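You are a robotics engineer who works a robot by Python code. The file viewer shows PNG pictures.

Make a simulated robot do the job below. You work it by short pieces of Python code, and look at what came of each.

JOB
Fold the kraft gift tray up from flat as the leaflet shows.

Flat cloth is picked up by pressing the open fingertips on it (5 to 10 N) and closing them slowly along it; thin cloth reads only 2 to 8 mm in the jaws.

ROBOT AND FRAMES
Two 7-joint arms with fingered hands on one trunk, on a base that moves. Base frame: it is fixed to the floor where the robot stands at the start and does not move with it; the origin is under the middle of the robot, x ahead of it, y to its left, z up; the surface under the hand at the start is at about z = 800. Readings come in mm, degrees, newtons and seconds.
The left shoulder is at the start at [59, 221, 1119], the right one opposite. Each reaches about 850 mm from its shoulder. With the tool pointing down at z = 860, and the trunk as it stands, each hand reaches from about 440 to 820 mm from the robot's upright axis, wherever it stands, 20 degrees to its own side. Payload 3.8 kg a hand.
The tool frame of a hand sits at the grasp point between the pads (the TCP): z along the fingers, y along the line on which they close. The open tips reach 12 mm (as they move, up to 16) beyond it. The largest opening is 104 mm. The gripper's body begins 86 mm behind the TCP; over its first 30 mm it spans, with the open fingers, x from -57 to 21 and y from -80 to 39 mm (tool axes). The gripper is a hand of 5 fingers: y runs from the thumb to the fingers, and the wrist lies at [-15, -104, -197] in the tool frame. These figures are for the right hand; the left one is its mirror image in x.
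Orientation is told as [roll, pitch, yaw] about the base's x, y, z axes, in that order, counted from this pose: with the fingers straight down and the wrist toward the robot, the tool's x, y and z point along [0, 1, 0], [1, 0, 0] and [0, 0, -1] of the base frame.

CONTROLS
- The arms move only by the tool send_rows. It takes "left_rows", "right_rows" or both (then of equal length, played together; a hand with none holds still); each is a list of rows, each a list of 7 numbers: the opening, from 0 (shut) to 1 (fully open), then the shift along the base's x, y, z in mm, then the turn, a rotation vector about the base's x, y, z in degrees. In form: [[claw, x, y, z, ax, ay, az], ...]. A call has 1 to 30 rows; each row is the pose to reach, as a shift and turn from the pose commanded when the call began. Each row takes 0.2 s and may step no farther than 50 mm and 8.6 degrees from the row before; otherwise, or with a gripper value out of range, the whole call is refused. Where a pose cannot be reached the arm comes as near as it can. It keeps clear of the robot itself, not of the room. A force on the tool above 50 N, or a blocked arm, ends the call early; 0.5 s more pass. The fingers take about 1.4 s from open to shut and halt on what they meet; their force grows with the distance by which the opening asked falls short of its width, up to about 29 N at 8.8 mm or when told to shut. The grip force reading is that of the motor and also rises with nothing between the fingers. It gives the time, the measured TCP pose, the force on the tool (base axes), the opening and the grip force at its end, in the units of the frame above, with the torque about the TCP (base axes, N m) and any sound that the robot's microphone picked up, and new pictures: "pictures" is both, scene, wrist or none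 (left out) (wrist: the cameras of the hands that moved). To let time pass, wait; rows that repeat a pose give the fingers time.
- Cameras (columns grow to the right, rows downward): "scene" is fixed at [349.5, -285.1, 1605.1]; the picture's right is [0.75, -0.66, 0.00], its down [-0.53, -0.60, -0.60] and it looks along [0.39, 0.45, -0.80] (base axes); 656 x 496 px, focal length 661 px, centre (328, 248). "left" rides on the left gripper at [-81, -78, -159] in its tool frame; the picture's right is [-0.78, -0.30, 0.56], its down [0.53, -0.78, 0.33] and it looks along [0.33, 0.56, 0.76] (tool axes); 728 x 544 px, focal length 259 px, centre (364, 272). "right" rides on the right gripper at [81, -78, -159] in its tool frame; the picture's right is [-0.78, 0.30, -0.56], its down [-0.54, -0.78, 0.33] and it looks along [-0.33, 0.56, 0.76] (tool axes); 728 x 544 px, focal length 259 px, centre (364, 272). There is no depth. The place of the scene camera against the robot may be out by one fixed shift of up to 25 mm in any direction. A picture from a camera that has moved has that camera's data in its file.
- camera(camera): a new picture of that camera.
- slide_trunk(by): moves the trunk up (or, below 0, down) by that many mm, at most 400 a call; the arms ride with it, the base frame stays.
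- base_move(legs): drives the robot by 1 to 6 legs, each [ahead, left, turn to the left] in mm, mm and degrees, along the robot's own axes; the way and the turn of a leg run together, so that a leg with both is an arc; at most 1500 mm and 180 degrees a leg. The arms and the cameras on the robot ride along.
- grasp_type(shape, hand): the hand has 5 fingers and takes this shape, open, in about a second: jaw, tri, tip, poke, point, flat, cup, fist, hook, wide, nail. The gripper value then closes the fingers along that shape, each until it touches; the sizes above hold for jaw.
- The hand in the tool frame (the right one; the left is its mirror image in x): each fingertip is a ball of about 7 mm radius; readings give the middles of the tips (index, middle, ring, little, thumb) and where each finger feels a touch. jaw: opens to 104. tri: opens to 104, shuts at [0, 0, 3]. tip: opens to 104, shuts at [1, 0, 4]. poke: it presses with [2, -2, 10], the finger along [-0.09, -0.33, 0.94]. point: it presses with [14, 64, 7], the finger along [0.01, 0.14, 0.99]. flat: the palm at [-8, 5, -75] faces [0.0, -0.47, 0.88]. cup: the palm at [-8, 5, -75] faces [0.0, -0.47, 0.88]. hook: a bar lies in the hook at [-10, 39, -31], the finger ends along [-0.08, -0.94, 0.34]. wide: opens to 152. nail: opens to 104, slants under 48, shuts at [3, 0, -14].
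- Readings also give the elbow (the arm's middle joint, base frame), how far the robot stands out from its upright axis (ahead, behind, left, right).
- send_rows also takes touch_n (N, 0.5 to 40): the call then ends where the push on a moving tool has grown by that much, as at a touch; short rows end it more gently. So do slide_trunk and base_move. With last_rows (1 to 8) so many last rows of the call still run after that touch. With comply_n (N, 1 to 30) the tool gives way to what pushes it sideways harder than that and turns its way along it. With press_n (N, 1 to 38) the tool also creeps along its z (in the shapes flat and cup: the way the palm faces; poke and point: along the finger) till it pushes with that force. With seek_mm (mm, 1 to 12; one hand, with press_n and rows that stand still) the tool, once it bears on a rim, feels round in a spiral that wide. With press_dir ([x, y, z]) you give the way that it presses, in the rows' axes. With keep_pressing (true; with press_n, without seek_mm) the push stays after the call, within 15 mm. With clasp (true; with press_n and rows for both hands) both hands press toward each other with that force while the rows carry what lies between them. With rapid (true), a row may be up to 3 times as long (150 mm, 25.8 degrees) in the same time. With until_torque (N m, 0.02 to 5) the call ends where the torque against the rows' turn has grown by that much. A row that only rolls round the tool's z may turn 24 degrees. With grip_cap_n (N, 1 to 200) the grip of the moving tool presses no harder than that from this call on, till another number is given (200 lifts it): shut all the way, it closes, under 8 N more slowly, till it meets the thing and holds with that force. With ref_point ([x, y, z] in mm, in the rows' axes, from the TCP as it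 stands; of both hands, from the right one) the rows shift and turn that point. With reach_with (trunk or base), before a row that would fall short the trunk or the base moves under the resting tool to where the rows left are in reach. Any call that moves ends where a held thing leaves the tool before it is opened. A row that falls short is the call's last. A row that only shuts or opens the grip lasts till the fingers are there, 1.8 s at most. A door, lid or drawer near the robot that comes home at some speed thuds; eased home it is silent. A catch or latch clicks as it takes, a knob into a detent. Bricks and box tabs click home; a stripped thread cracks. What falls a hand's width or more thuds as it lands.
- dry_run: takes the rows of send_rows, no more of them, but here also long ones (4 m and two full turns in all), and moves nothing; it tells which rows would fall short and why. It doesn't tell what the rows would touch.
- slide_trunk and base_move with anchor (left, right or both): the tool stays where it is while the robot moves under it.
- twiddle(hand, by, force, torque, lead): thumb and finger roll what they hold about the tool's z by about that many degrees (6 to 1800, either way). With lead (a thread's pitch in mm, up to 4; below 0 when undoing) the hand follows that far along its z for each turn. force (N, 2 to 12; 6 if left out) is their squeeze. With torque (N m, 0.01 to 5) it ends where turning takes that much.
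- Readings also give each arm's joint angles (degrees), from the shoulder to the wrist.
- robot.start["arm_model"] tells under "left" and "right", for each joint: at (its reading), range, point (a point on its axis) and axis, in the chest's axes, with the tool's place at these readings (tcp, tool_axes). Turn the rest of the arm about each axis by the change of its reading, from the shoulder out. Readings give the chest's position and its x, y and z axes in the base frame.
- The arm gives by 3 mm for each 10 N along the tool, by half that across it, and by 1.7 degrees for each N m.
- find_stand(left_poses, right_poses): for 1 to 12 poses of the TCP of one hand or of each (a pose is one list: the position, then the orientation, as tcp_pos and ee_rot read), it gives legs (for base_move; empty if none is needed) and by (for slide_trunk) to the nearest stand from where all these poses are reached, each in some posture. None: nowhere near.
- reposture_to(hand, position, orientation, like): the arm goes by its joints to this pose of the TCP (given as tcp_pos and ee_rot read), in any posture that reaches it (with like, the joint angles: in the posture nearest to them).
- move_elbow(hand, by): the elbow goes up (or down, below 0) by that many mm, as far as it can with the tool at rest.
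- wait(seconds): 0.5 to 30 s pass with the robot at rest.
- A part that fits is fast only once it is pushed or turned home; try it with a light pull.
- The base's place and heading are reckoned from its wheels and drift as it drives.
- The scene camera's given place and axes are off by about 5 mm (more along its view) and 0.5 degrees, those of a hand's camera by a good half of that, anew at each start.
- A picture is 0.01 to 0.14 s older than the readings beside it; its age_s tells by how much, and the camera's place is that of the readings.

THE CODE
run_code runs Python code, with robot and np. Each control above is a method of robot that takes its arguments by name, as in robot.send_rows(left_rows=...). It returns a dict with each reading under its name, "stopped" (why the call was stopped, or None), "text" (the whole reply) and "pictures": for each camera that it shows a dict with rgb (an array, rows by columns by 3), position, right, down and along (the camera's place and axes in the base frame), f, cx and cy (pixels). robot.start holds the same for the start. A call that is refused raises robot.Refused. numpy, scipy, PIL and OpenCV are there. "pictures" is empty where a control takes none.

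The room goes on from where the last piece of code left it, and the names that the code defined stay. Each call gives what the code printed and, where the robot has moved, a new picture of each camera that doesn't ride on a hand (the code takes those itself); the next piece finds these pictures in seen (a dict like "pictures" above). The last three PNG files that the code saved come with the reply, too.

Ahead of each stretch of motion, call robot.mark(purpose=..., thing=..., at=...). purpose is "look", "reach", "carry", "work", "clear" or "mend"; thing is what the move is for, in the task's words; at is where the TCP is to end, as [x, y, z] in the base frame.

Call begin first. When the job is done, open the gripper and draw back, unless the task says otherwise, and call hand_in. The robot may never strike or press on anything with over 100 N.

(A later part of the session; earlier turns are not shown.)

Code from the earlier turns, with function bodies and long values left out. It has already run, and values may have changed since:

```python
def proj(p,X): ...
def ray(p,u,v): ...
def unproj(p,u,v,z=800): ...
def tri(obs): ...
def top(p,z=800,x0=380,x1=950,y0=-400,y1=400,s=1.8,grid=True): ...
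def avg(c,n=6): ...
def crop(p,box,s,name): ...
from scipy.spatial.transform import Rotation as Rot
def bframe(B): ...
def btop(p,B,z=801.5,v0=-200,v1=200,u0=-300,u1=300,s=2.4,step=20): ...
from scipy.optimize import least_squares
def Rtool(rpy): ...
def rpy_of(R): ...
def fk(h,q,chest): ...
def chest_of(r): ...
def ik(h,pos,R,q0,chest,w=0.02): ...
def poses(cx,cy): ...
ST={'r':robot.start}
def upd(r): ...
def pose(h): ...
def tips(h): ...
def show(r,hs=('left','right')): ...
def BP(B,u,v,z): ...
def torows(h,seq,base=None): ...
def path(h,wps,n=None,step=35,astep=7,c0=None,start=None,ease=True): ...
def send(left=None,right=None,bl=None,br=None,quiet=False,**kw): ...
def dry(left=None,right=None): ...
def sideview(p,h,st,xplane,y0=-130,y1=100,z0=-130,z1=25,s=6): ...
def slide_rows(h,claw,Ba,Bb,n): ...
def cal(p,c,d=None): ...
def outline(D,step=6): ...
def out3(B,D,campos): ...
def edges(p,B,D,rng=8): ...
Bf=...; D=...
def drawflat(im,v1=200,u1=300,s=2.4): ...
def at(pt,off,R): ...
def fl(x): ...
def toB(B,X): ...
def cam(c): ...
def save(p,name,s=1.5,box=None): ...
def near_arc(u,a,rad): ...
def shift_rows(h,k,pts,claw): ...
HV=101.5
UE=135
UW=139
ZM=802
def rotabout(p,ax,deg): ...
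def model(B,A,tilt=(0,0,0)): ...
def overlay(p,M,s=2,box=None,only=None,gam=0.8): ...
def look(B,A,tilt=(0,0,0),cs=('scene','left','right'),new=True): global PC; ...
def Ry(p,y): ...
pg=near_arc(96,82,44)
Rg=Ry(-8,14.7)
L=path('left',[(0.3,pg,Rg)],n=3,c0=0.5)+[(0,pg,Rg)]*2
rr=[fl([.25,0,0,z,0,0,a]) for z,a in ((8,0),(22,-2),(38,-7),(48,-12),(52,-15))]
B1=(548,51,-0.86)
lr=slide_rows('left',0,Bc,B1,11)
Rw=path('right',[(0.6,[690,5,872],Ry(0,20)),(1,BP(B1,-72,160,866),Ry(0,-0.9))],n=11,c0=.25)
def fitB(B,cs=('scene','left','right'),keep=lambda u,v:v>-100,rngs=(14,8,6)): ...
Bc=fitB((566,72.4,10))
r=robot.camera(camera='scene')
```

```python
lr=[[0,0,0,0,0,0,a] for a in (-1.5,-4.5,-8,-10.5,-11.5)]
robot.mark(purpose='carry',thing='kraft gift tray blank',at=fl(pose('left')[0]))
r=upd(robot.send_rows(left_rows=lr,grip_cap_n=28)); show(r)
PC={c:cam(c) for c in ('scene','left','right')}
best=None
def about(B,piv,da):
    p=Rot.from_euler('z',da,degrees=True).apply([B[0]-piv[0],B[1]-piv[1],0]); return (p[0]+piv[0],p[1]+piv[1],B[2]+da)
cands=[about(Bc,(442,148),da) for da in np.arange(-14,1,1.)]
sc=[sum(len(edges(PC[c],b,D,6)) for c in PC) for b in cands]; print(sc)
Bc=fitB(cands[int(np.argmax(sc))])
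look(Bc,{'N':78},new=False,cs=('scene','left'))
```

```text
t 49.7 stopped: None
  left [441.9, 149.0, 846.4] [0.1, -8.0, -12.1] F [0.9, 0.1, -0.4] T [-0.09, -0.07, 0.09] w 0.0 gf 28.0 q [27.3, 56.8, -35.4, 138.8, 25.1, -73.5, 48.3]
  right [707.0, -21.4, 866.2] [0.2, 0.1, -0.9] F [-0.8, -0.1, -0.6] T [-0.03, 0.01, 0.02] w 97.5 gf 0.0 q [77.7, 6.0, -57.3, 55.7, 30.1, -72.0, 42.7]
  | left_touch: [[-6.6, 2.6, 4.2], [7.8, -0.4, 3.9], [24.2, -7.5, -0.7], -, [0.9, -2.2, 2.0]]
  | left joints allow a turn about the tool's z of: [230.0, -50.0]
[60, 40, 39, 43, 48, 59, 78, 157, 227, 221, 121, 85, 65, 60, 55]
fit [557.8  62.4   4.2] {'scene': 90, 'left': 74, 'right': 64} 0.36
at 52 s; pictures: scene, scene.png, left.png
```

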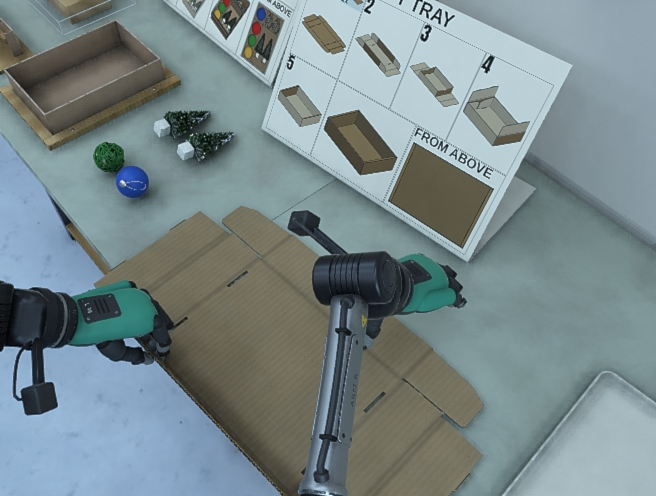

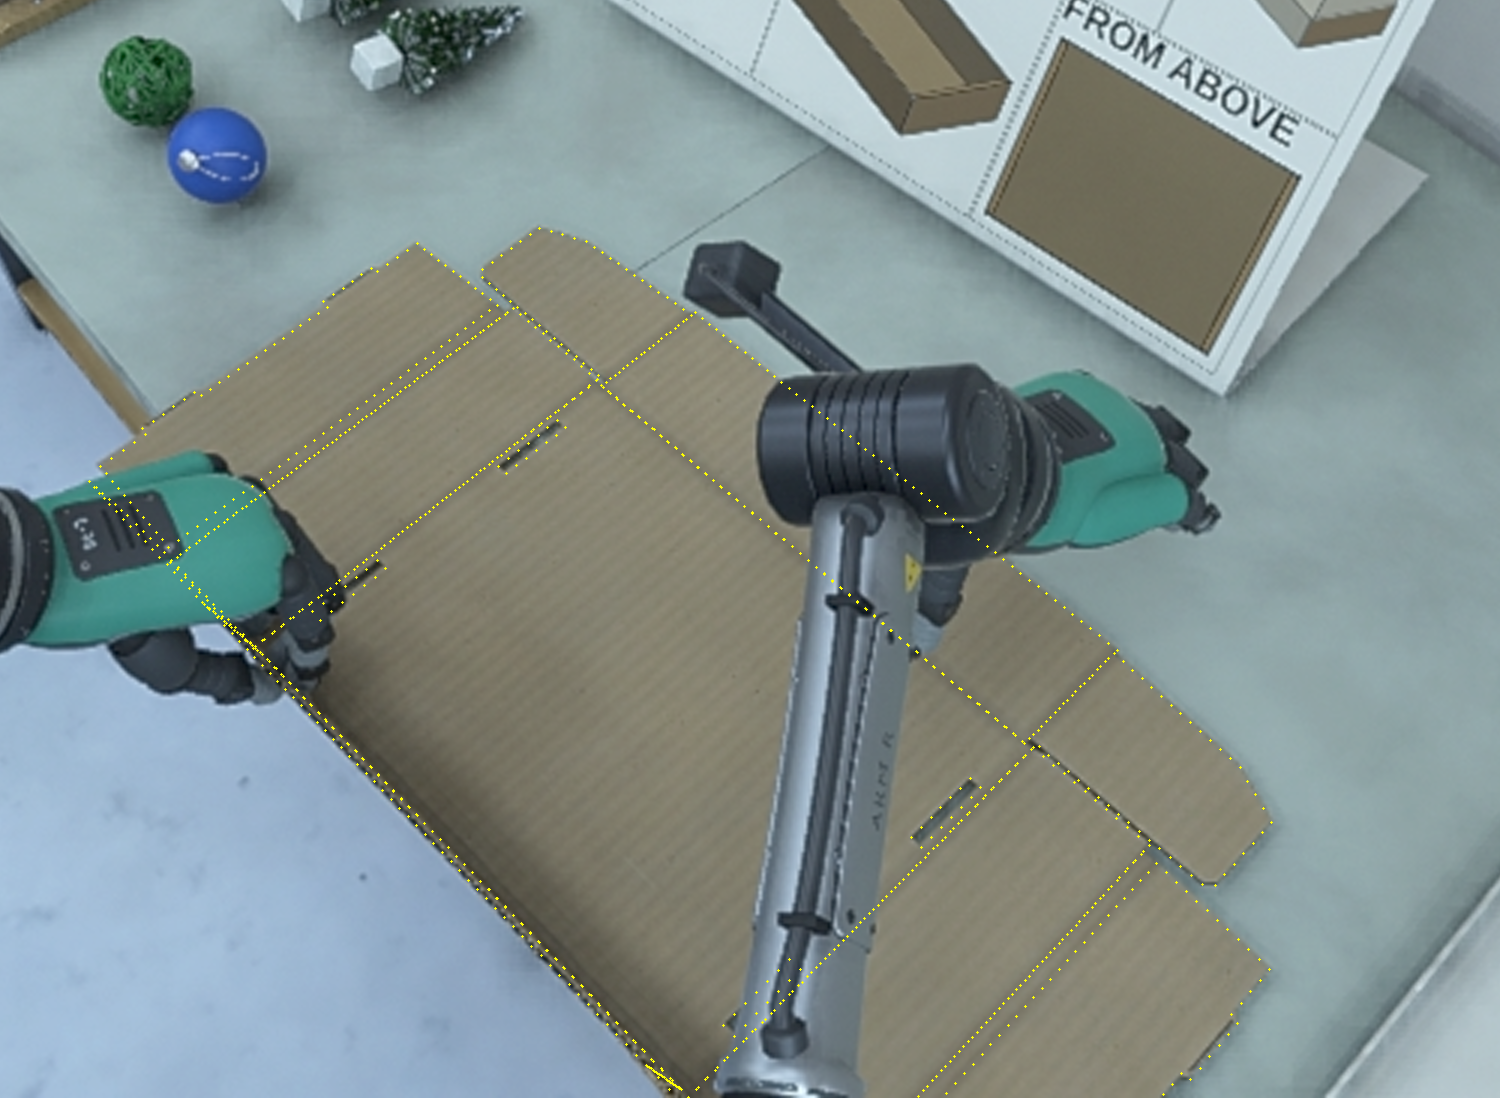

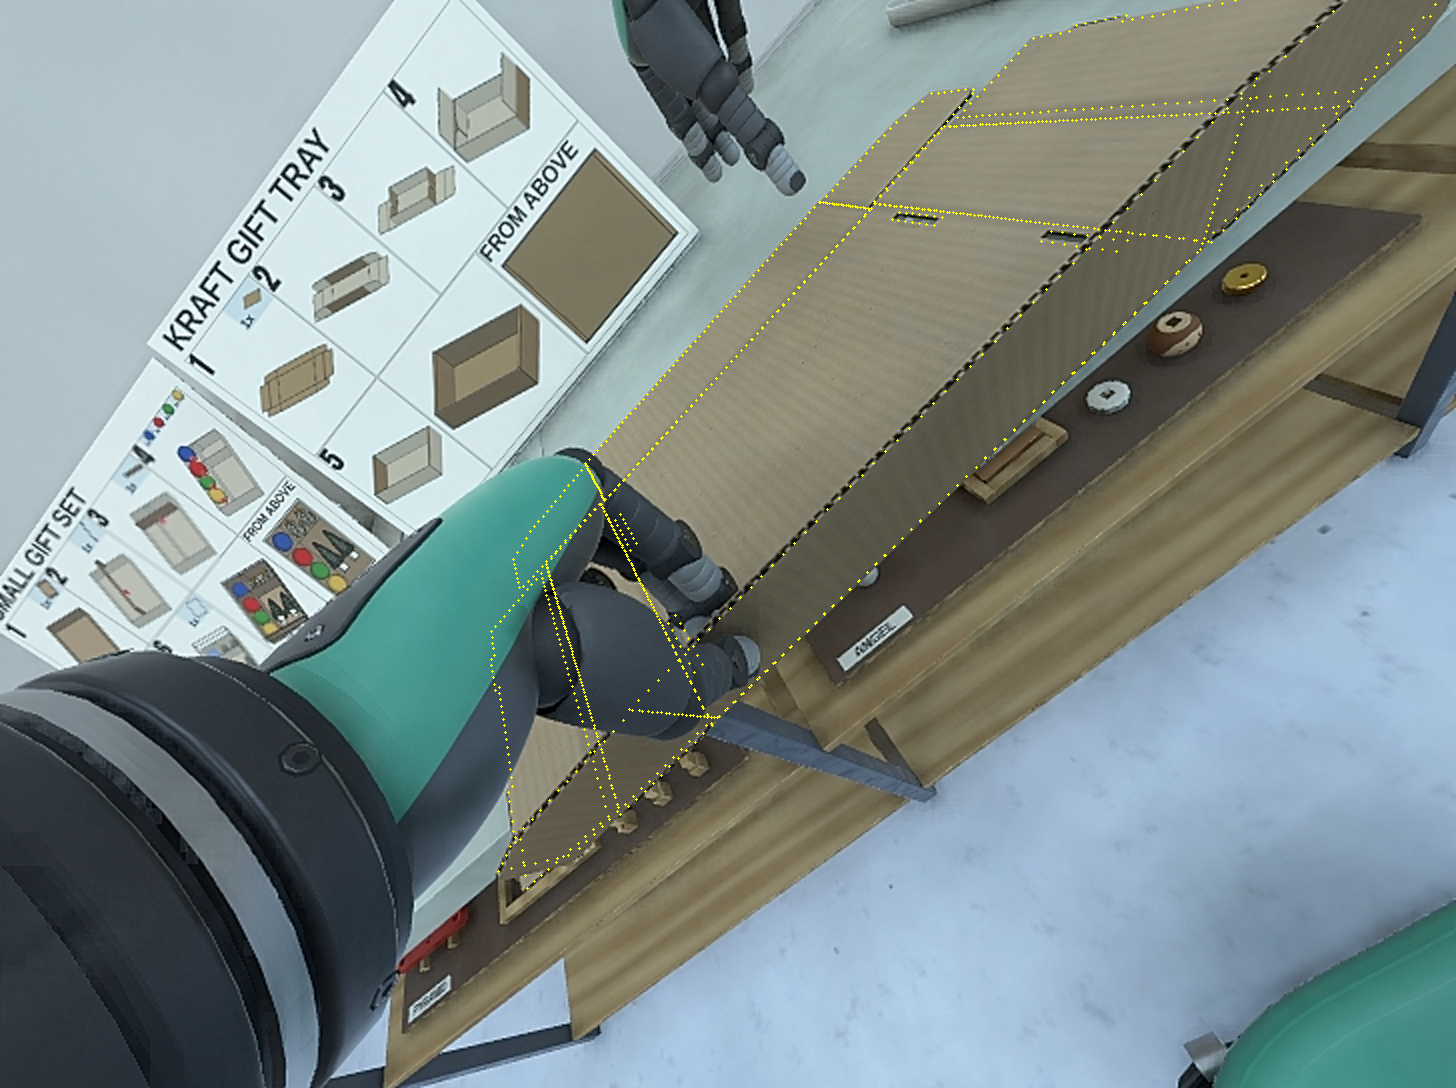

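```python
robot.mark(purpose='reach',thing='far long wall of the tray',at=fl(pose('right')[0]))
r=upd(robot.grasp_type(shape='hook',hand='right')); show(r); print(r['right_fingertips'])
PC={c:cam(c) for c in ('scene','left','right')}
save(PC['right'],'right.png'); save(PC['scene'],'scene.png',s=5,box=(290,200,500,380))
```

```text
t 53.9 stopped: None
  left [441.9, 149.0, 846.4] [0.1, -8.0, -12.1] F [0.5, -0.3, 0.3] T [-0.02, -0.05, 0.08] w 0.0 gf 28.3 q [27.3, 56.8, -35.4, 138.8, 25.1, -73.6, 48.4]
  right [707.0, -21.5, 866.2] [0.2, 0.0, -0.9] F [0.5, 0.5, 0.0] T [0.01, -0.04, -0.01] w 39.9 gf 0.1 q [77.7, 6.0, -57.3, 55.7, 30.1, -72.0, 42.7]
  | left_touch: [[-5.6, 3.0, 4.6], [9.2, -2.1, 3.4], [25.2, -5.5, -1.2], -, [1.0, -1.2, 1.6]]
[[7.6, 33.2, -16.6], [-9.6, 38.8, -8.4], [-27.8, 34.1, -14.3], [-47.2, 25.6, -28.6], [48.1, 49.5, -41.8]]
at 54 s; pictures: scene, right.png, scene.png
```

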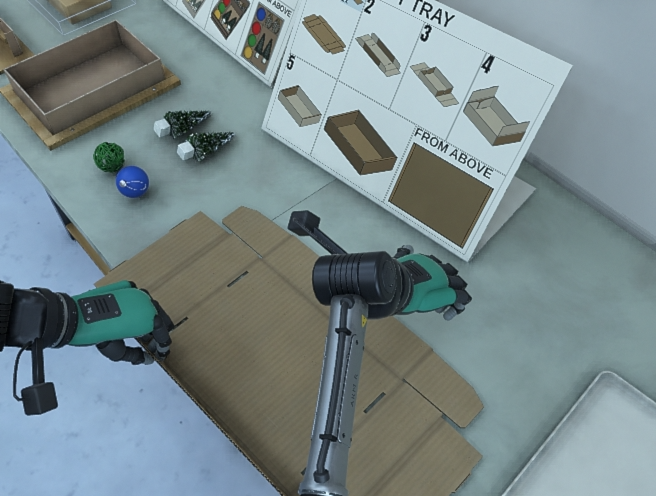

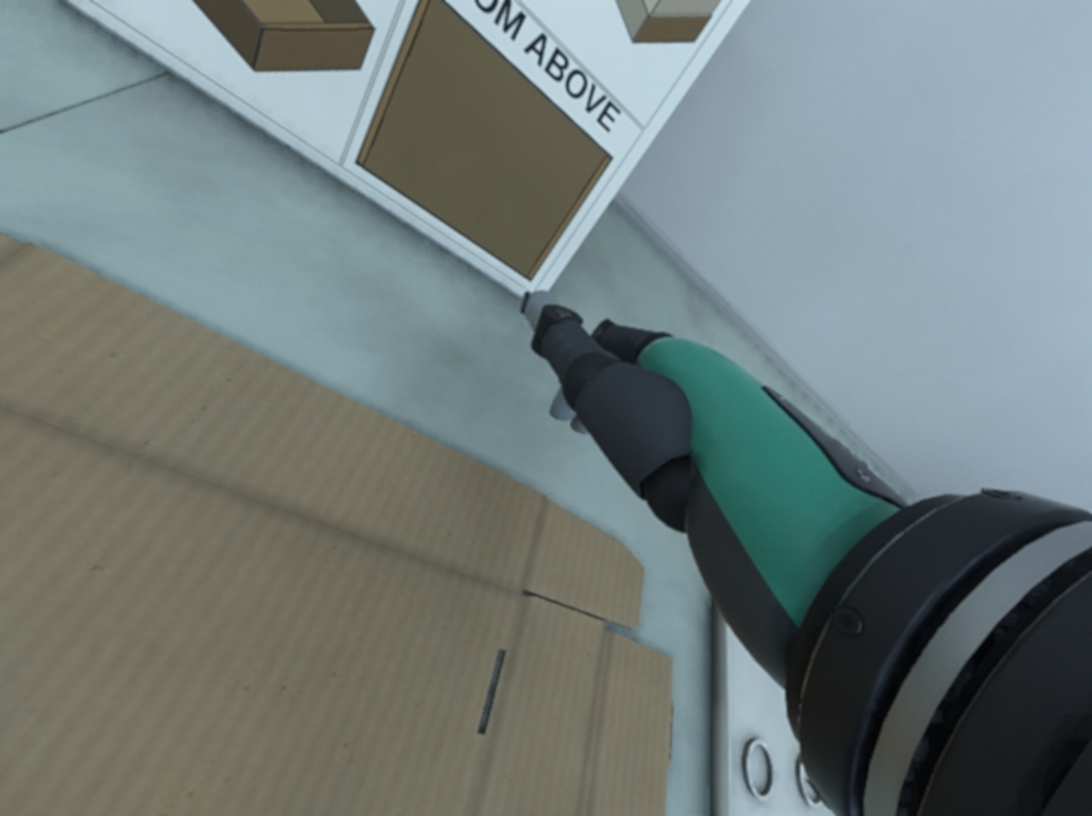

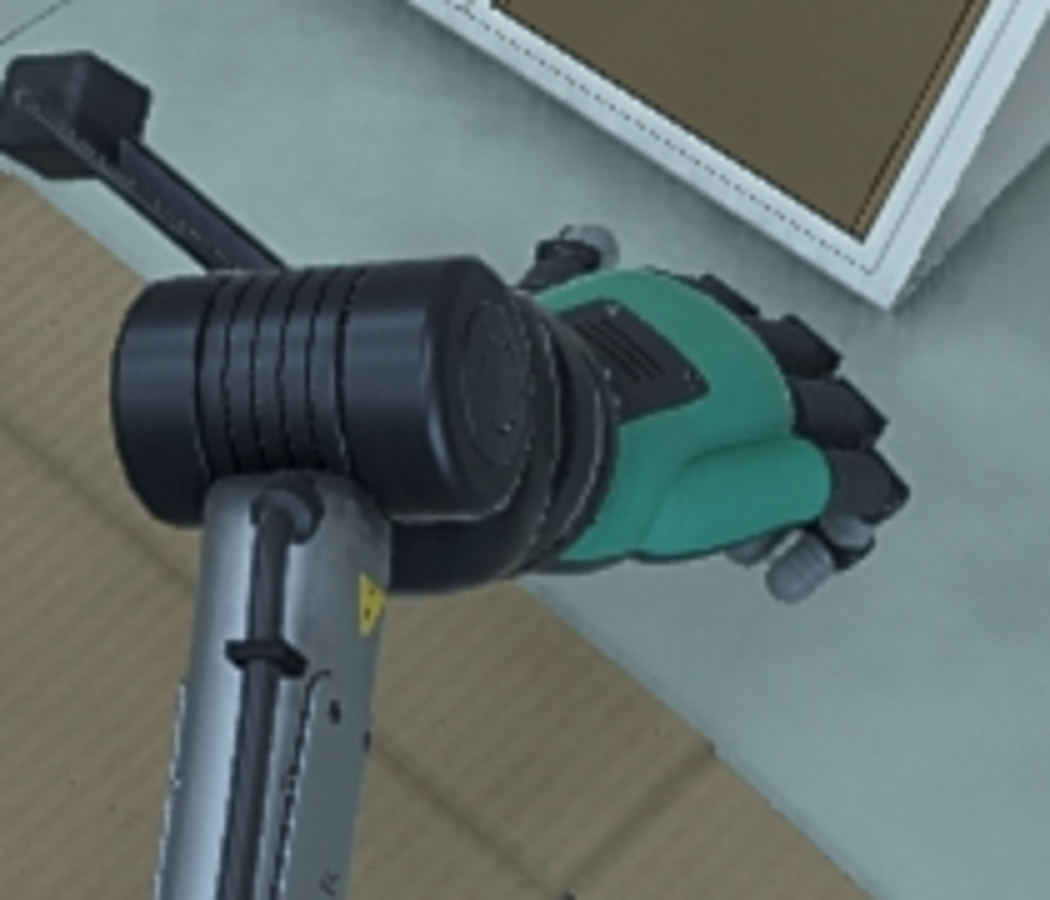

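```python
lr=[[0,0,0,0,0,0,-3],[0,0,0,0,0,0,-6.5],[0,0,0,0,0,0,-8.5],[0,-1,0,-2,0,0,-8.5],[0,-3,0,-5,0,0,-8],[0,-4.5,0,-8,0,0,-8],[0,-5,0,-9.5,0,0,-8]]
Rk=Rtool([10,0,8]); print((np.array(ST['r']['right_fingertips'])@Rk.T).round(1))
MID=ST['r']['right_fingertips'][1]
Rw=path('right',[(1,at(BP(B1,-55,200,866),MID,Rk),Rk)],n=7)
print(robot.dry_run(left_rows=lr,right_rows=torows('right',Rw))['text'])
robot.mark(purpose='work',thing='kraft gift tray blank (tip it to raise the far wall)',at=fl(pose('left')[0]+lr[-1][1:4]))
r=upd(robot.send_rows(left_rows=lr,right_rows=torows('right',Rw))); show(r)
def tipped(B,th,xe=476.5):
    d=B[0]-xe; t=np.radians(th)
    return (xe+d*np.cos(t),B[1],B[2]),(0,-th,d*np.sin(t))
b,t=tipped((550,54,0),11)
look(b,{'N':78},t)
```

```text
[[ 32.2   9.2  17.7]
 [ 39.9  -5.4   6.6]
 [ 37.9 -24.8   9.3]
 [ 32.5 -47.4  20. ]
 [ 43.4  46.6  49.5]]
every row is in reach
left fingertips at the last pose, as now bent (base frame): [[441.0, 141.0, 833.0], [444.0, 157.0, 833.0], [445.0, 174.0, 838.0], [451.0, 188.0, 849.0], [431.0, 151.0, 834.0]]
right fingertips at the last pose, as now bent (base frame): [[738.0, 8.0, 876.0], [745.0, -8.0, 866.0], [744.0, -27.0, 868.0], [738.0, -49.0, 878.0], [750.0, 45.0, 909.0]]
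t 55.8 stopped: None
  left [436.9, 148.6, 836.9] [0.2, -8.5, -20.3] F [0.2, -1.3, 4.2] T [-0.01, -0.15, 0.04] w 0.0 gf 27.6 q [25.1, 61.4, -34.2, 138.3, 30.4, -64.3, 41.8]
  right [708.2, -2.3, 858.6] [9.7, 0.0, 8.0] F [0.4, 0.1, 0.3] T [-0.02, -0.05, -0.05] w 39.9 gf 0.1 q [74.6, 7.5, -52.2, 55.6, 39.3, -63.6, 32.4]
  | left_touch: [[-5.8, 3.0, 3.8], [9.7, -1.1, 3.6], [25.3, -5.8, -0.2], -, [0.4, -2.9, 1.6]]
  | left joints allow a turn about the tool's z of: [220.0, -60.0]
  | right joints allow a turn about the tool's z of: [50.0, -50.0]
at 56 s; pictures: scene, scene.png, left.png, right.png
```

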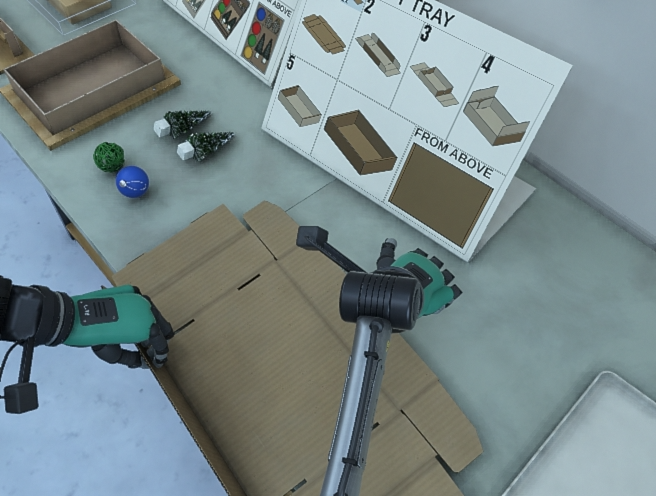

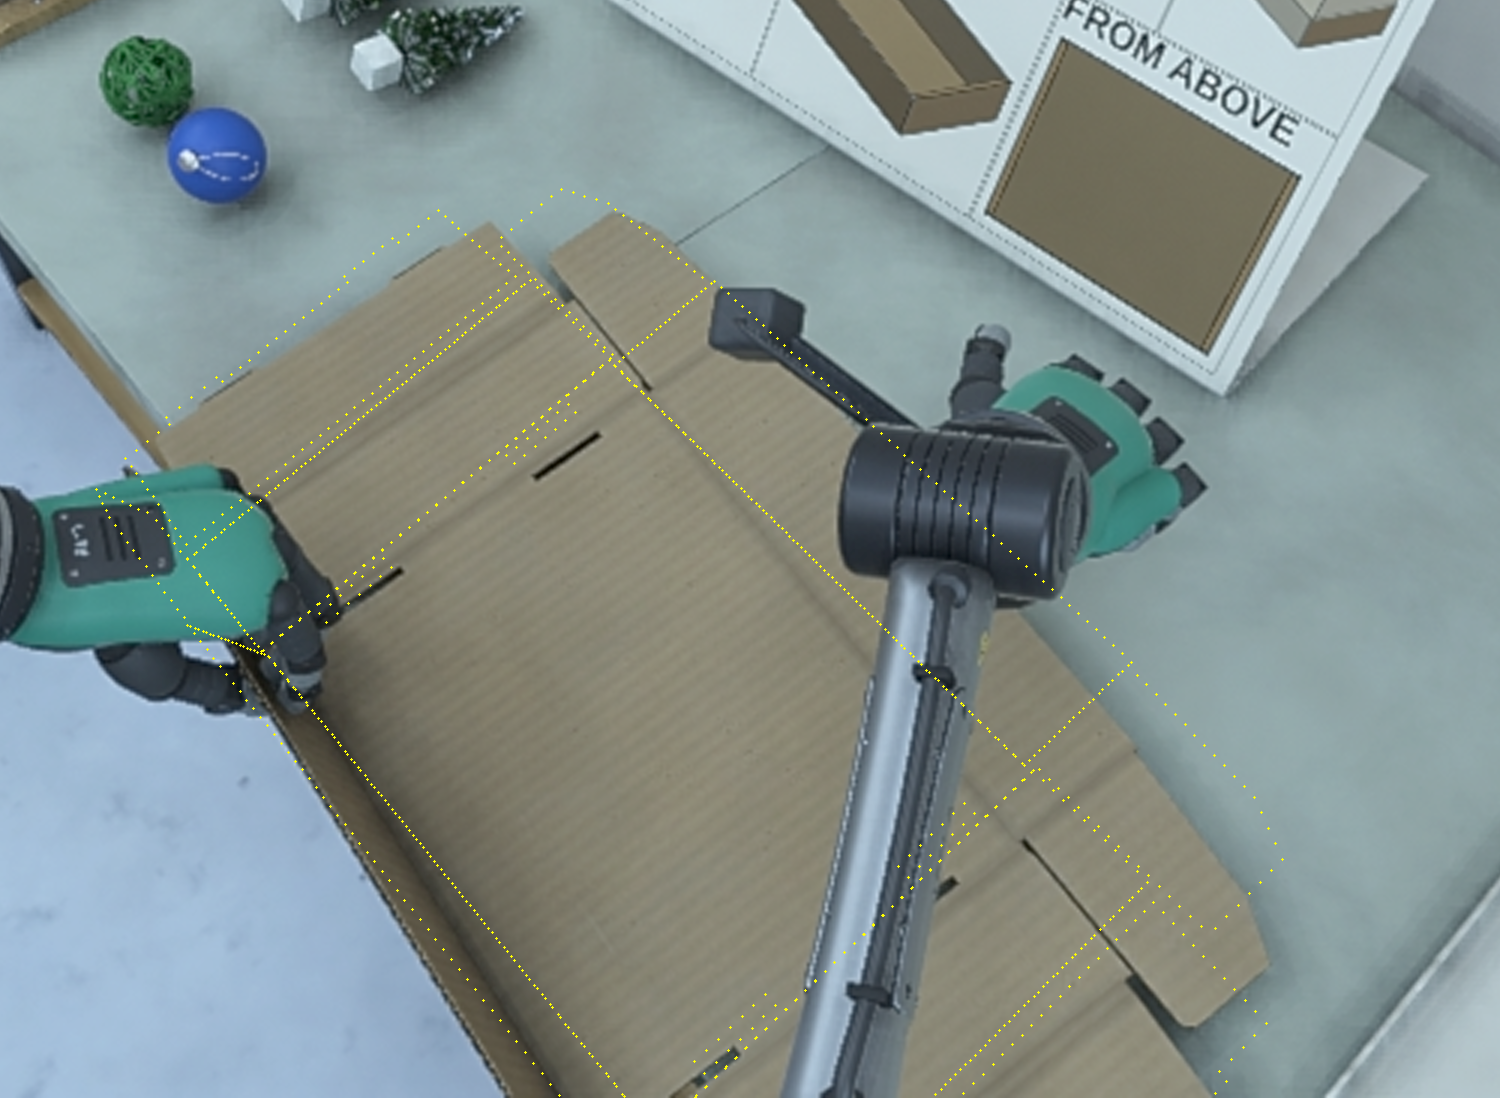

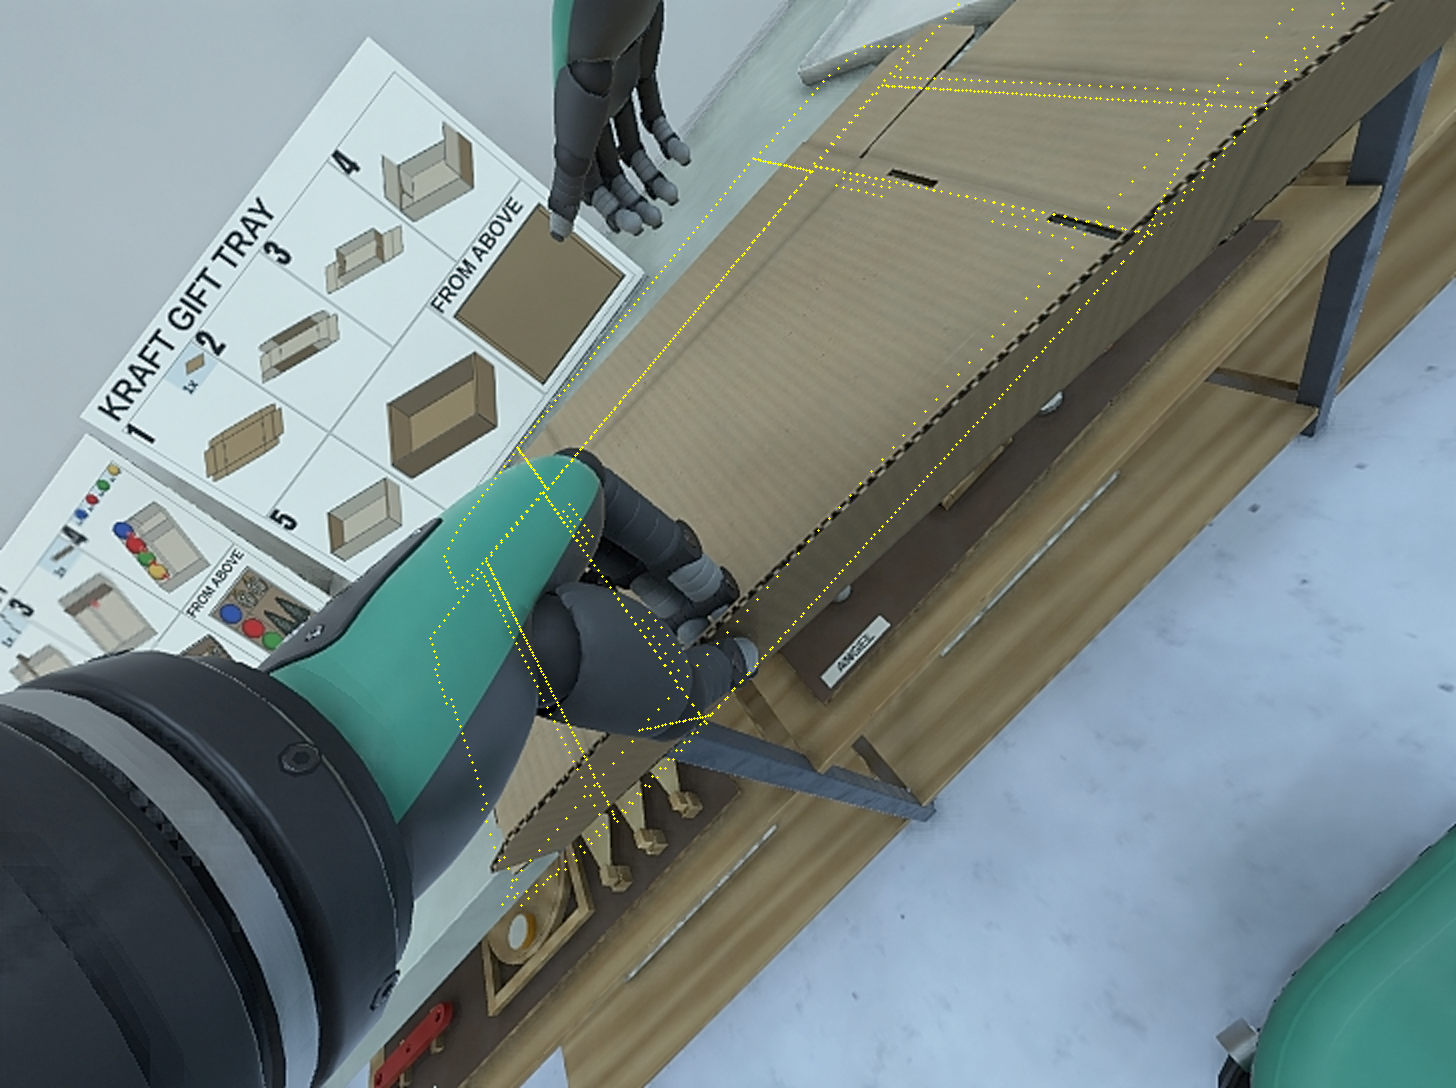

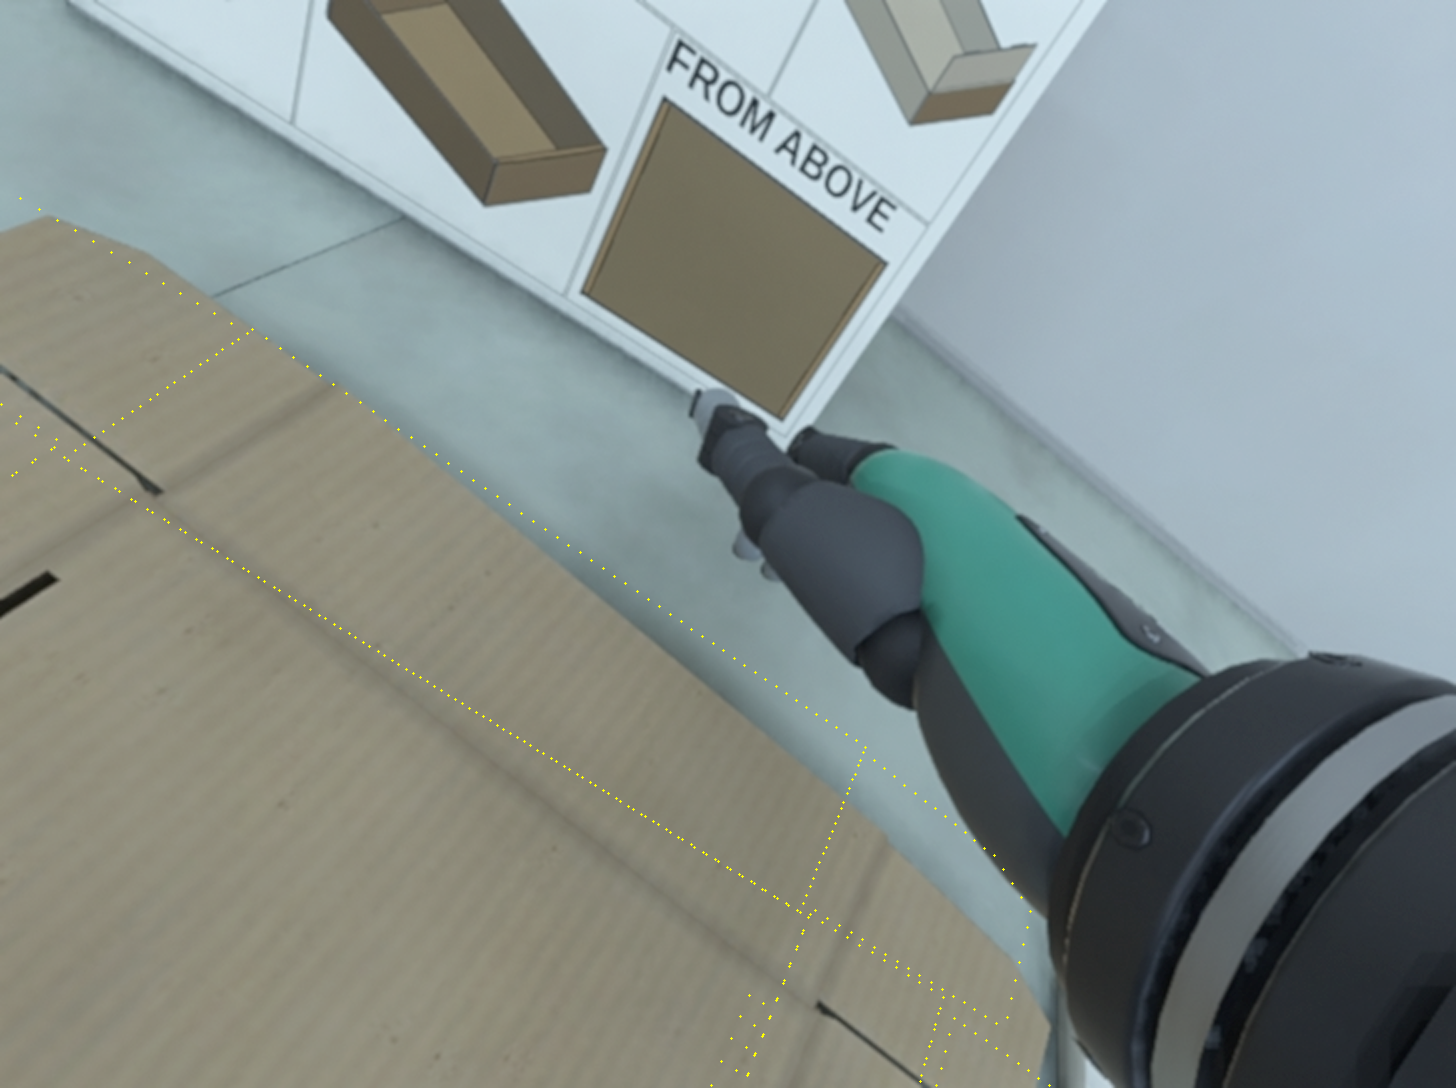

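```python
def frames(B,A,tilt=(0,0,0)):
    g=lambda k:A.get(k,0); F={}
    T0=np.eye(4); T0[:3,:3]=Rot.from_euler('z',B[2],degrees=True).as_matrix()@Rot.from_euler('xy',tilt[:2],degrees=True).as_matrix(); T0[:3,3]=[B[0],B[1],ZM+tilt[2]]
    F['floor']=T0
    for sv,w in((1,'F'),(-1,'N')):
        F[w]=T0@rotabout([sv*HV,0,0],[0,-sv,0],g(w))
        for su,e in((1,'L'),(-1,'R')): F[w+e]=F[w]@rotabout([0,su*UE,0],[su,0,0],g(w+e))
    for su,e in((1,'L'),(-1,'R')):
        F[e]=T0@rotabout([0,su*UW,0],[su,0,0],g(e)); F[e+'1']=F[e]@rotabout([0,su*202,0],[su,0,0],g(e+'1')); F[e+'2']=F[e+'1']@rotabout([0,su*209,0],[su,0,0],g(e+'2'))
    return F
def PT(F,n,u,v,w=0): return (F[n]@[v,u,w,1])[:3]
def px(c,x,y):
    return (60+(x+.5)/3-.5,130+(y+.5)/3-.5) if c=='scene' else ((x+.5)/2-.5,(y+.5)/2-.5)
def fitpts(obs,B,A,tilt=(0,0,0),free=('B',),w=None):
    """obs: (cam,panel,u,v,x,y) points, or (cam,panel,(u,v),(u,v),x,y) a point on a line"""
    keys=[k for k in free if k not in('B','T')]
    def un(x):
        x=list(x); b=[x.pop(0) for _ in range(3)] if 'B' in free else B; t=[x.pop(0) for _ in range(3)] if 'T' in free else tilt
        a=dict(A); a.update(zip(keys,x)); return b,a,t
    def f(x):
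        F=frames(*un(x)); out=[]
        for c,n,u,v,a,b in obs:
            o,d=ray(PC[c],*px(c,a,b))
            if isinstance(u,tuple):
                p,q=PT(F,n,*u),PT(F,n,*v); m=np.cross(d,q-p); out.append((p-o)@m/np.linalg.norm(m))
            else: e=PT(F,n,u,v)-o; out+=list(e-d*(e@d))
        return np.array(out)
    x0=(list(B) if 'B' in free else [])+(list(tilt) if 'T' in free else [])+[A.get(k,0) for k in keys]
    s=least_squares(f,x0,loss='soft_l1'); b,a,t=un(s.x)
    print('B',np.round(b,1),'A',{k:round(float(v),1) for k,v in a.items()},'tilt',np.round(t,1),'rms',np.sqrt(np.mean(s.fun**2)).round(2),'max',abs(s.fun).max().round(1)); return tuple(b),a,tuple(t)
obs=[('scene','L2',269,95.4,492,223),('scene','FL',232.2,146.3,617,212),('scene','floor',132,73,599,435),('scene','floor',132,36,535,478),('scene','floor',132,-36,401,571),('scene','F',-135,164.2,1135,750),('scene','FR',-232.2,146.3,1268,966),('scene','floor',-135,103,1025,842),('scene','floor',-132,73,956,881),('scene','floor',-132,-36,738,1052),
('left','floor',-135,103,862,157),('left','floor',-132,73,890,174),('left','floor',-132,36,936,183),('left','floor',-132,-36,1049,217),('left','F',-135,164.2,802,143),
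('right','FL',232.2,146.3,48,215),('right','floor',135,103,158,492),('right','floor',132,73,53,577),('right','floor',-135,103,819,1005),('right','F',-135,164.2,886,840),('right','F',135,164.2,332,383),
('left','N',(135,-164.2),(-135,-164.2),1000,352),('scene','N',(135,-164.2),(-135,-164.2),420,945)]
b,a,t=fitpts(obs,(545,45,-5),{'N':78},(0,-8,10),free=('B','T','N','F'))
F=frames(b,a,t)
for u in (135,0,-60,-135): print(u,PT(F,'F',u,164.2).round(1),PT(F,'floor',u,-101.5).round(1))
print(PT(F,'R2',-273,69).round(),PT(F,'R2',-273,-69).round())
look(b,a,t,new=False,cs=('scene',))
```

```text
B [539.1  43.6  -5.7] A {'N': 83.5, 'F': 0.6} tilt [ 0.9 -9.5  9.5] rms 0.76 max 2.3
135 [713.2 161.8 841.4] [452.6 187.9 797. ]
0 [700.1  27.4 839.2] [439.4  53.6 794.8]
-60 [694.3 -32.3 838.3] [433.6  -6.1 793.8]
-135 [ 687.  -106.9  837. ] [426.3 -80.8 792.6]
[ 580. -235.  819.] [ 445. -221.  796.]
at 56 s; pictures: scene.png
```

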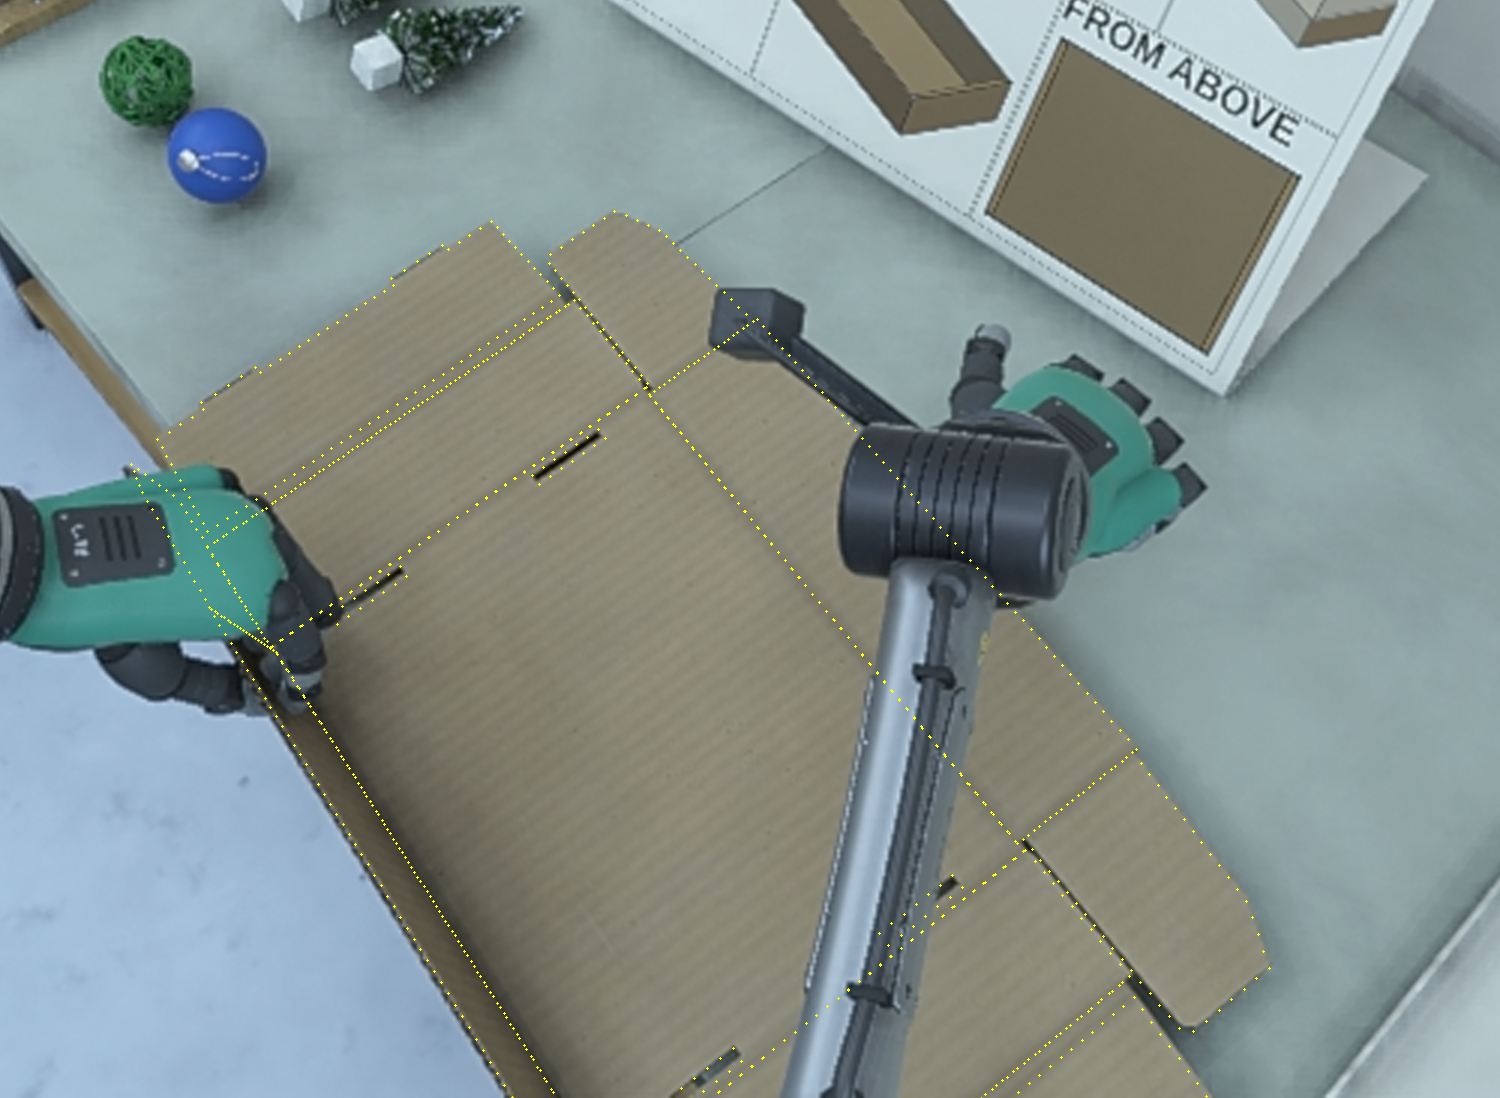

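```python
lr=[[0,0,0.5,-0.3,0,0,1.5],[0,0,1.5,-0.8,0,0,4.5],[0,0,2.5,-1.3,0,0,7],[0,0,3,-1.5,0,0,8]]
Rk=Rtool([10,0,6])
Rw=path('right',[(1,at([737,0,814],MID,Rk),Rk)],n=4)
robot.mark(purpose='reach',thing='far long wall of the tray',at=fl(Rw[-1][1]))
r=upd(robot.send_rows(left_rows=lr,right_rows=torows('right',Rw))); show(r); print(tips('right').round(1))
look((543,50,-2.5),a,(0.4,-10.5,11))
```

```text
t 57.0 stopped: None
  left [436.3, 150.5, 834.0] [0.5, -7.8, -12.5] F [-0.7, -1.1, 4.4] T [-0.04, -0.11, -0.02] w 0.0 gf 28.3 q [24.9, 57.6, -35.3, 139.1, 23.5, -72.1, 48.6]
  right [693.1, 6.9, 807.3] [10.3, -0.2, 5.8] F [-0.4, 0.4, -0.5] T [0.02, 0.03, 0.02] w 39.9 gf 0.0 q [69.3, 7.0, -53.7, 56.2, 34.5, -59.5, 37.4]
  | left_touch: [[-5.7, 0.8, 3.7], [10.8, -1.7, 3.8], [27.8, -2.9, 0.6], -, [0.6, -2.5, 1.6]]
  | left joints allow a turn about the tool's z of: [230.0, -50.0]
  | right joints allow a turn about the tool's z of: [50.0, -50.0]
[[ 7.256e+02  1.470e+01  8.251e+02]
 [ 7.308e+02 -8.000e-01  8.150e+02]
 [ 7.288e+02 -2.110e+01  8.171e+02]
 [ 7.198e+02 -4.270e+01  8.293e+02]
 [ 7.368e+02  5.220e+01  8.577e+02]]
at 57 s; pictures: scene, scene.png, left.png, right.png
```

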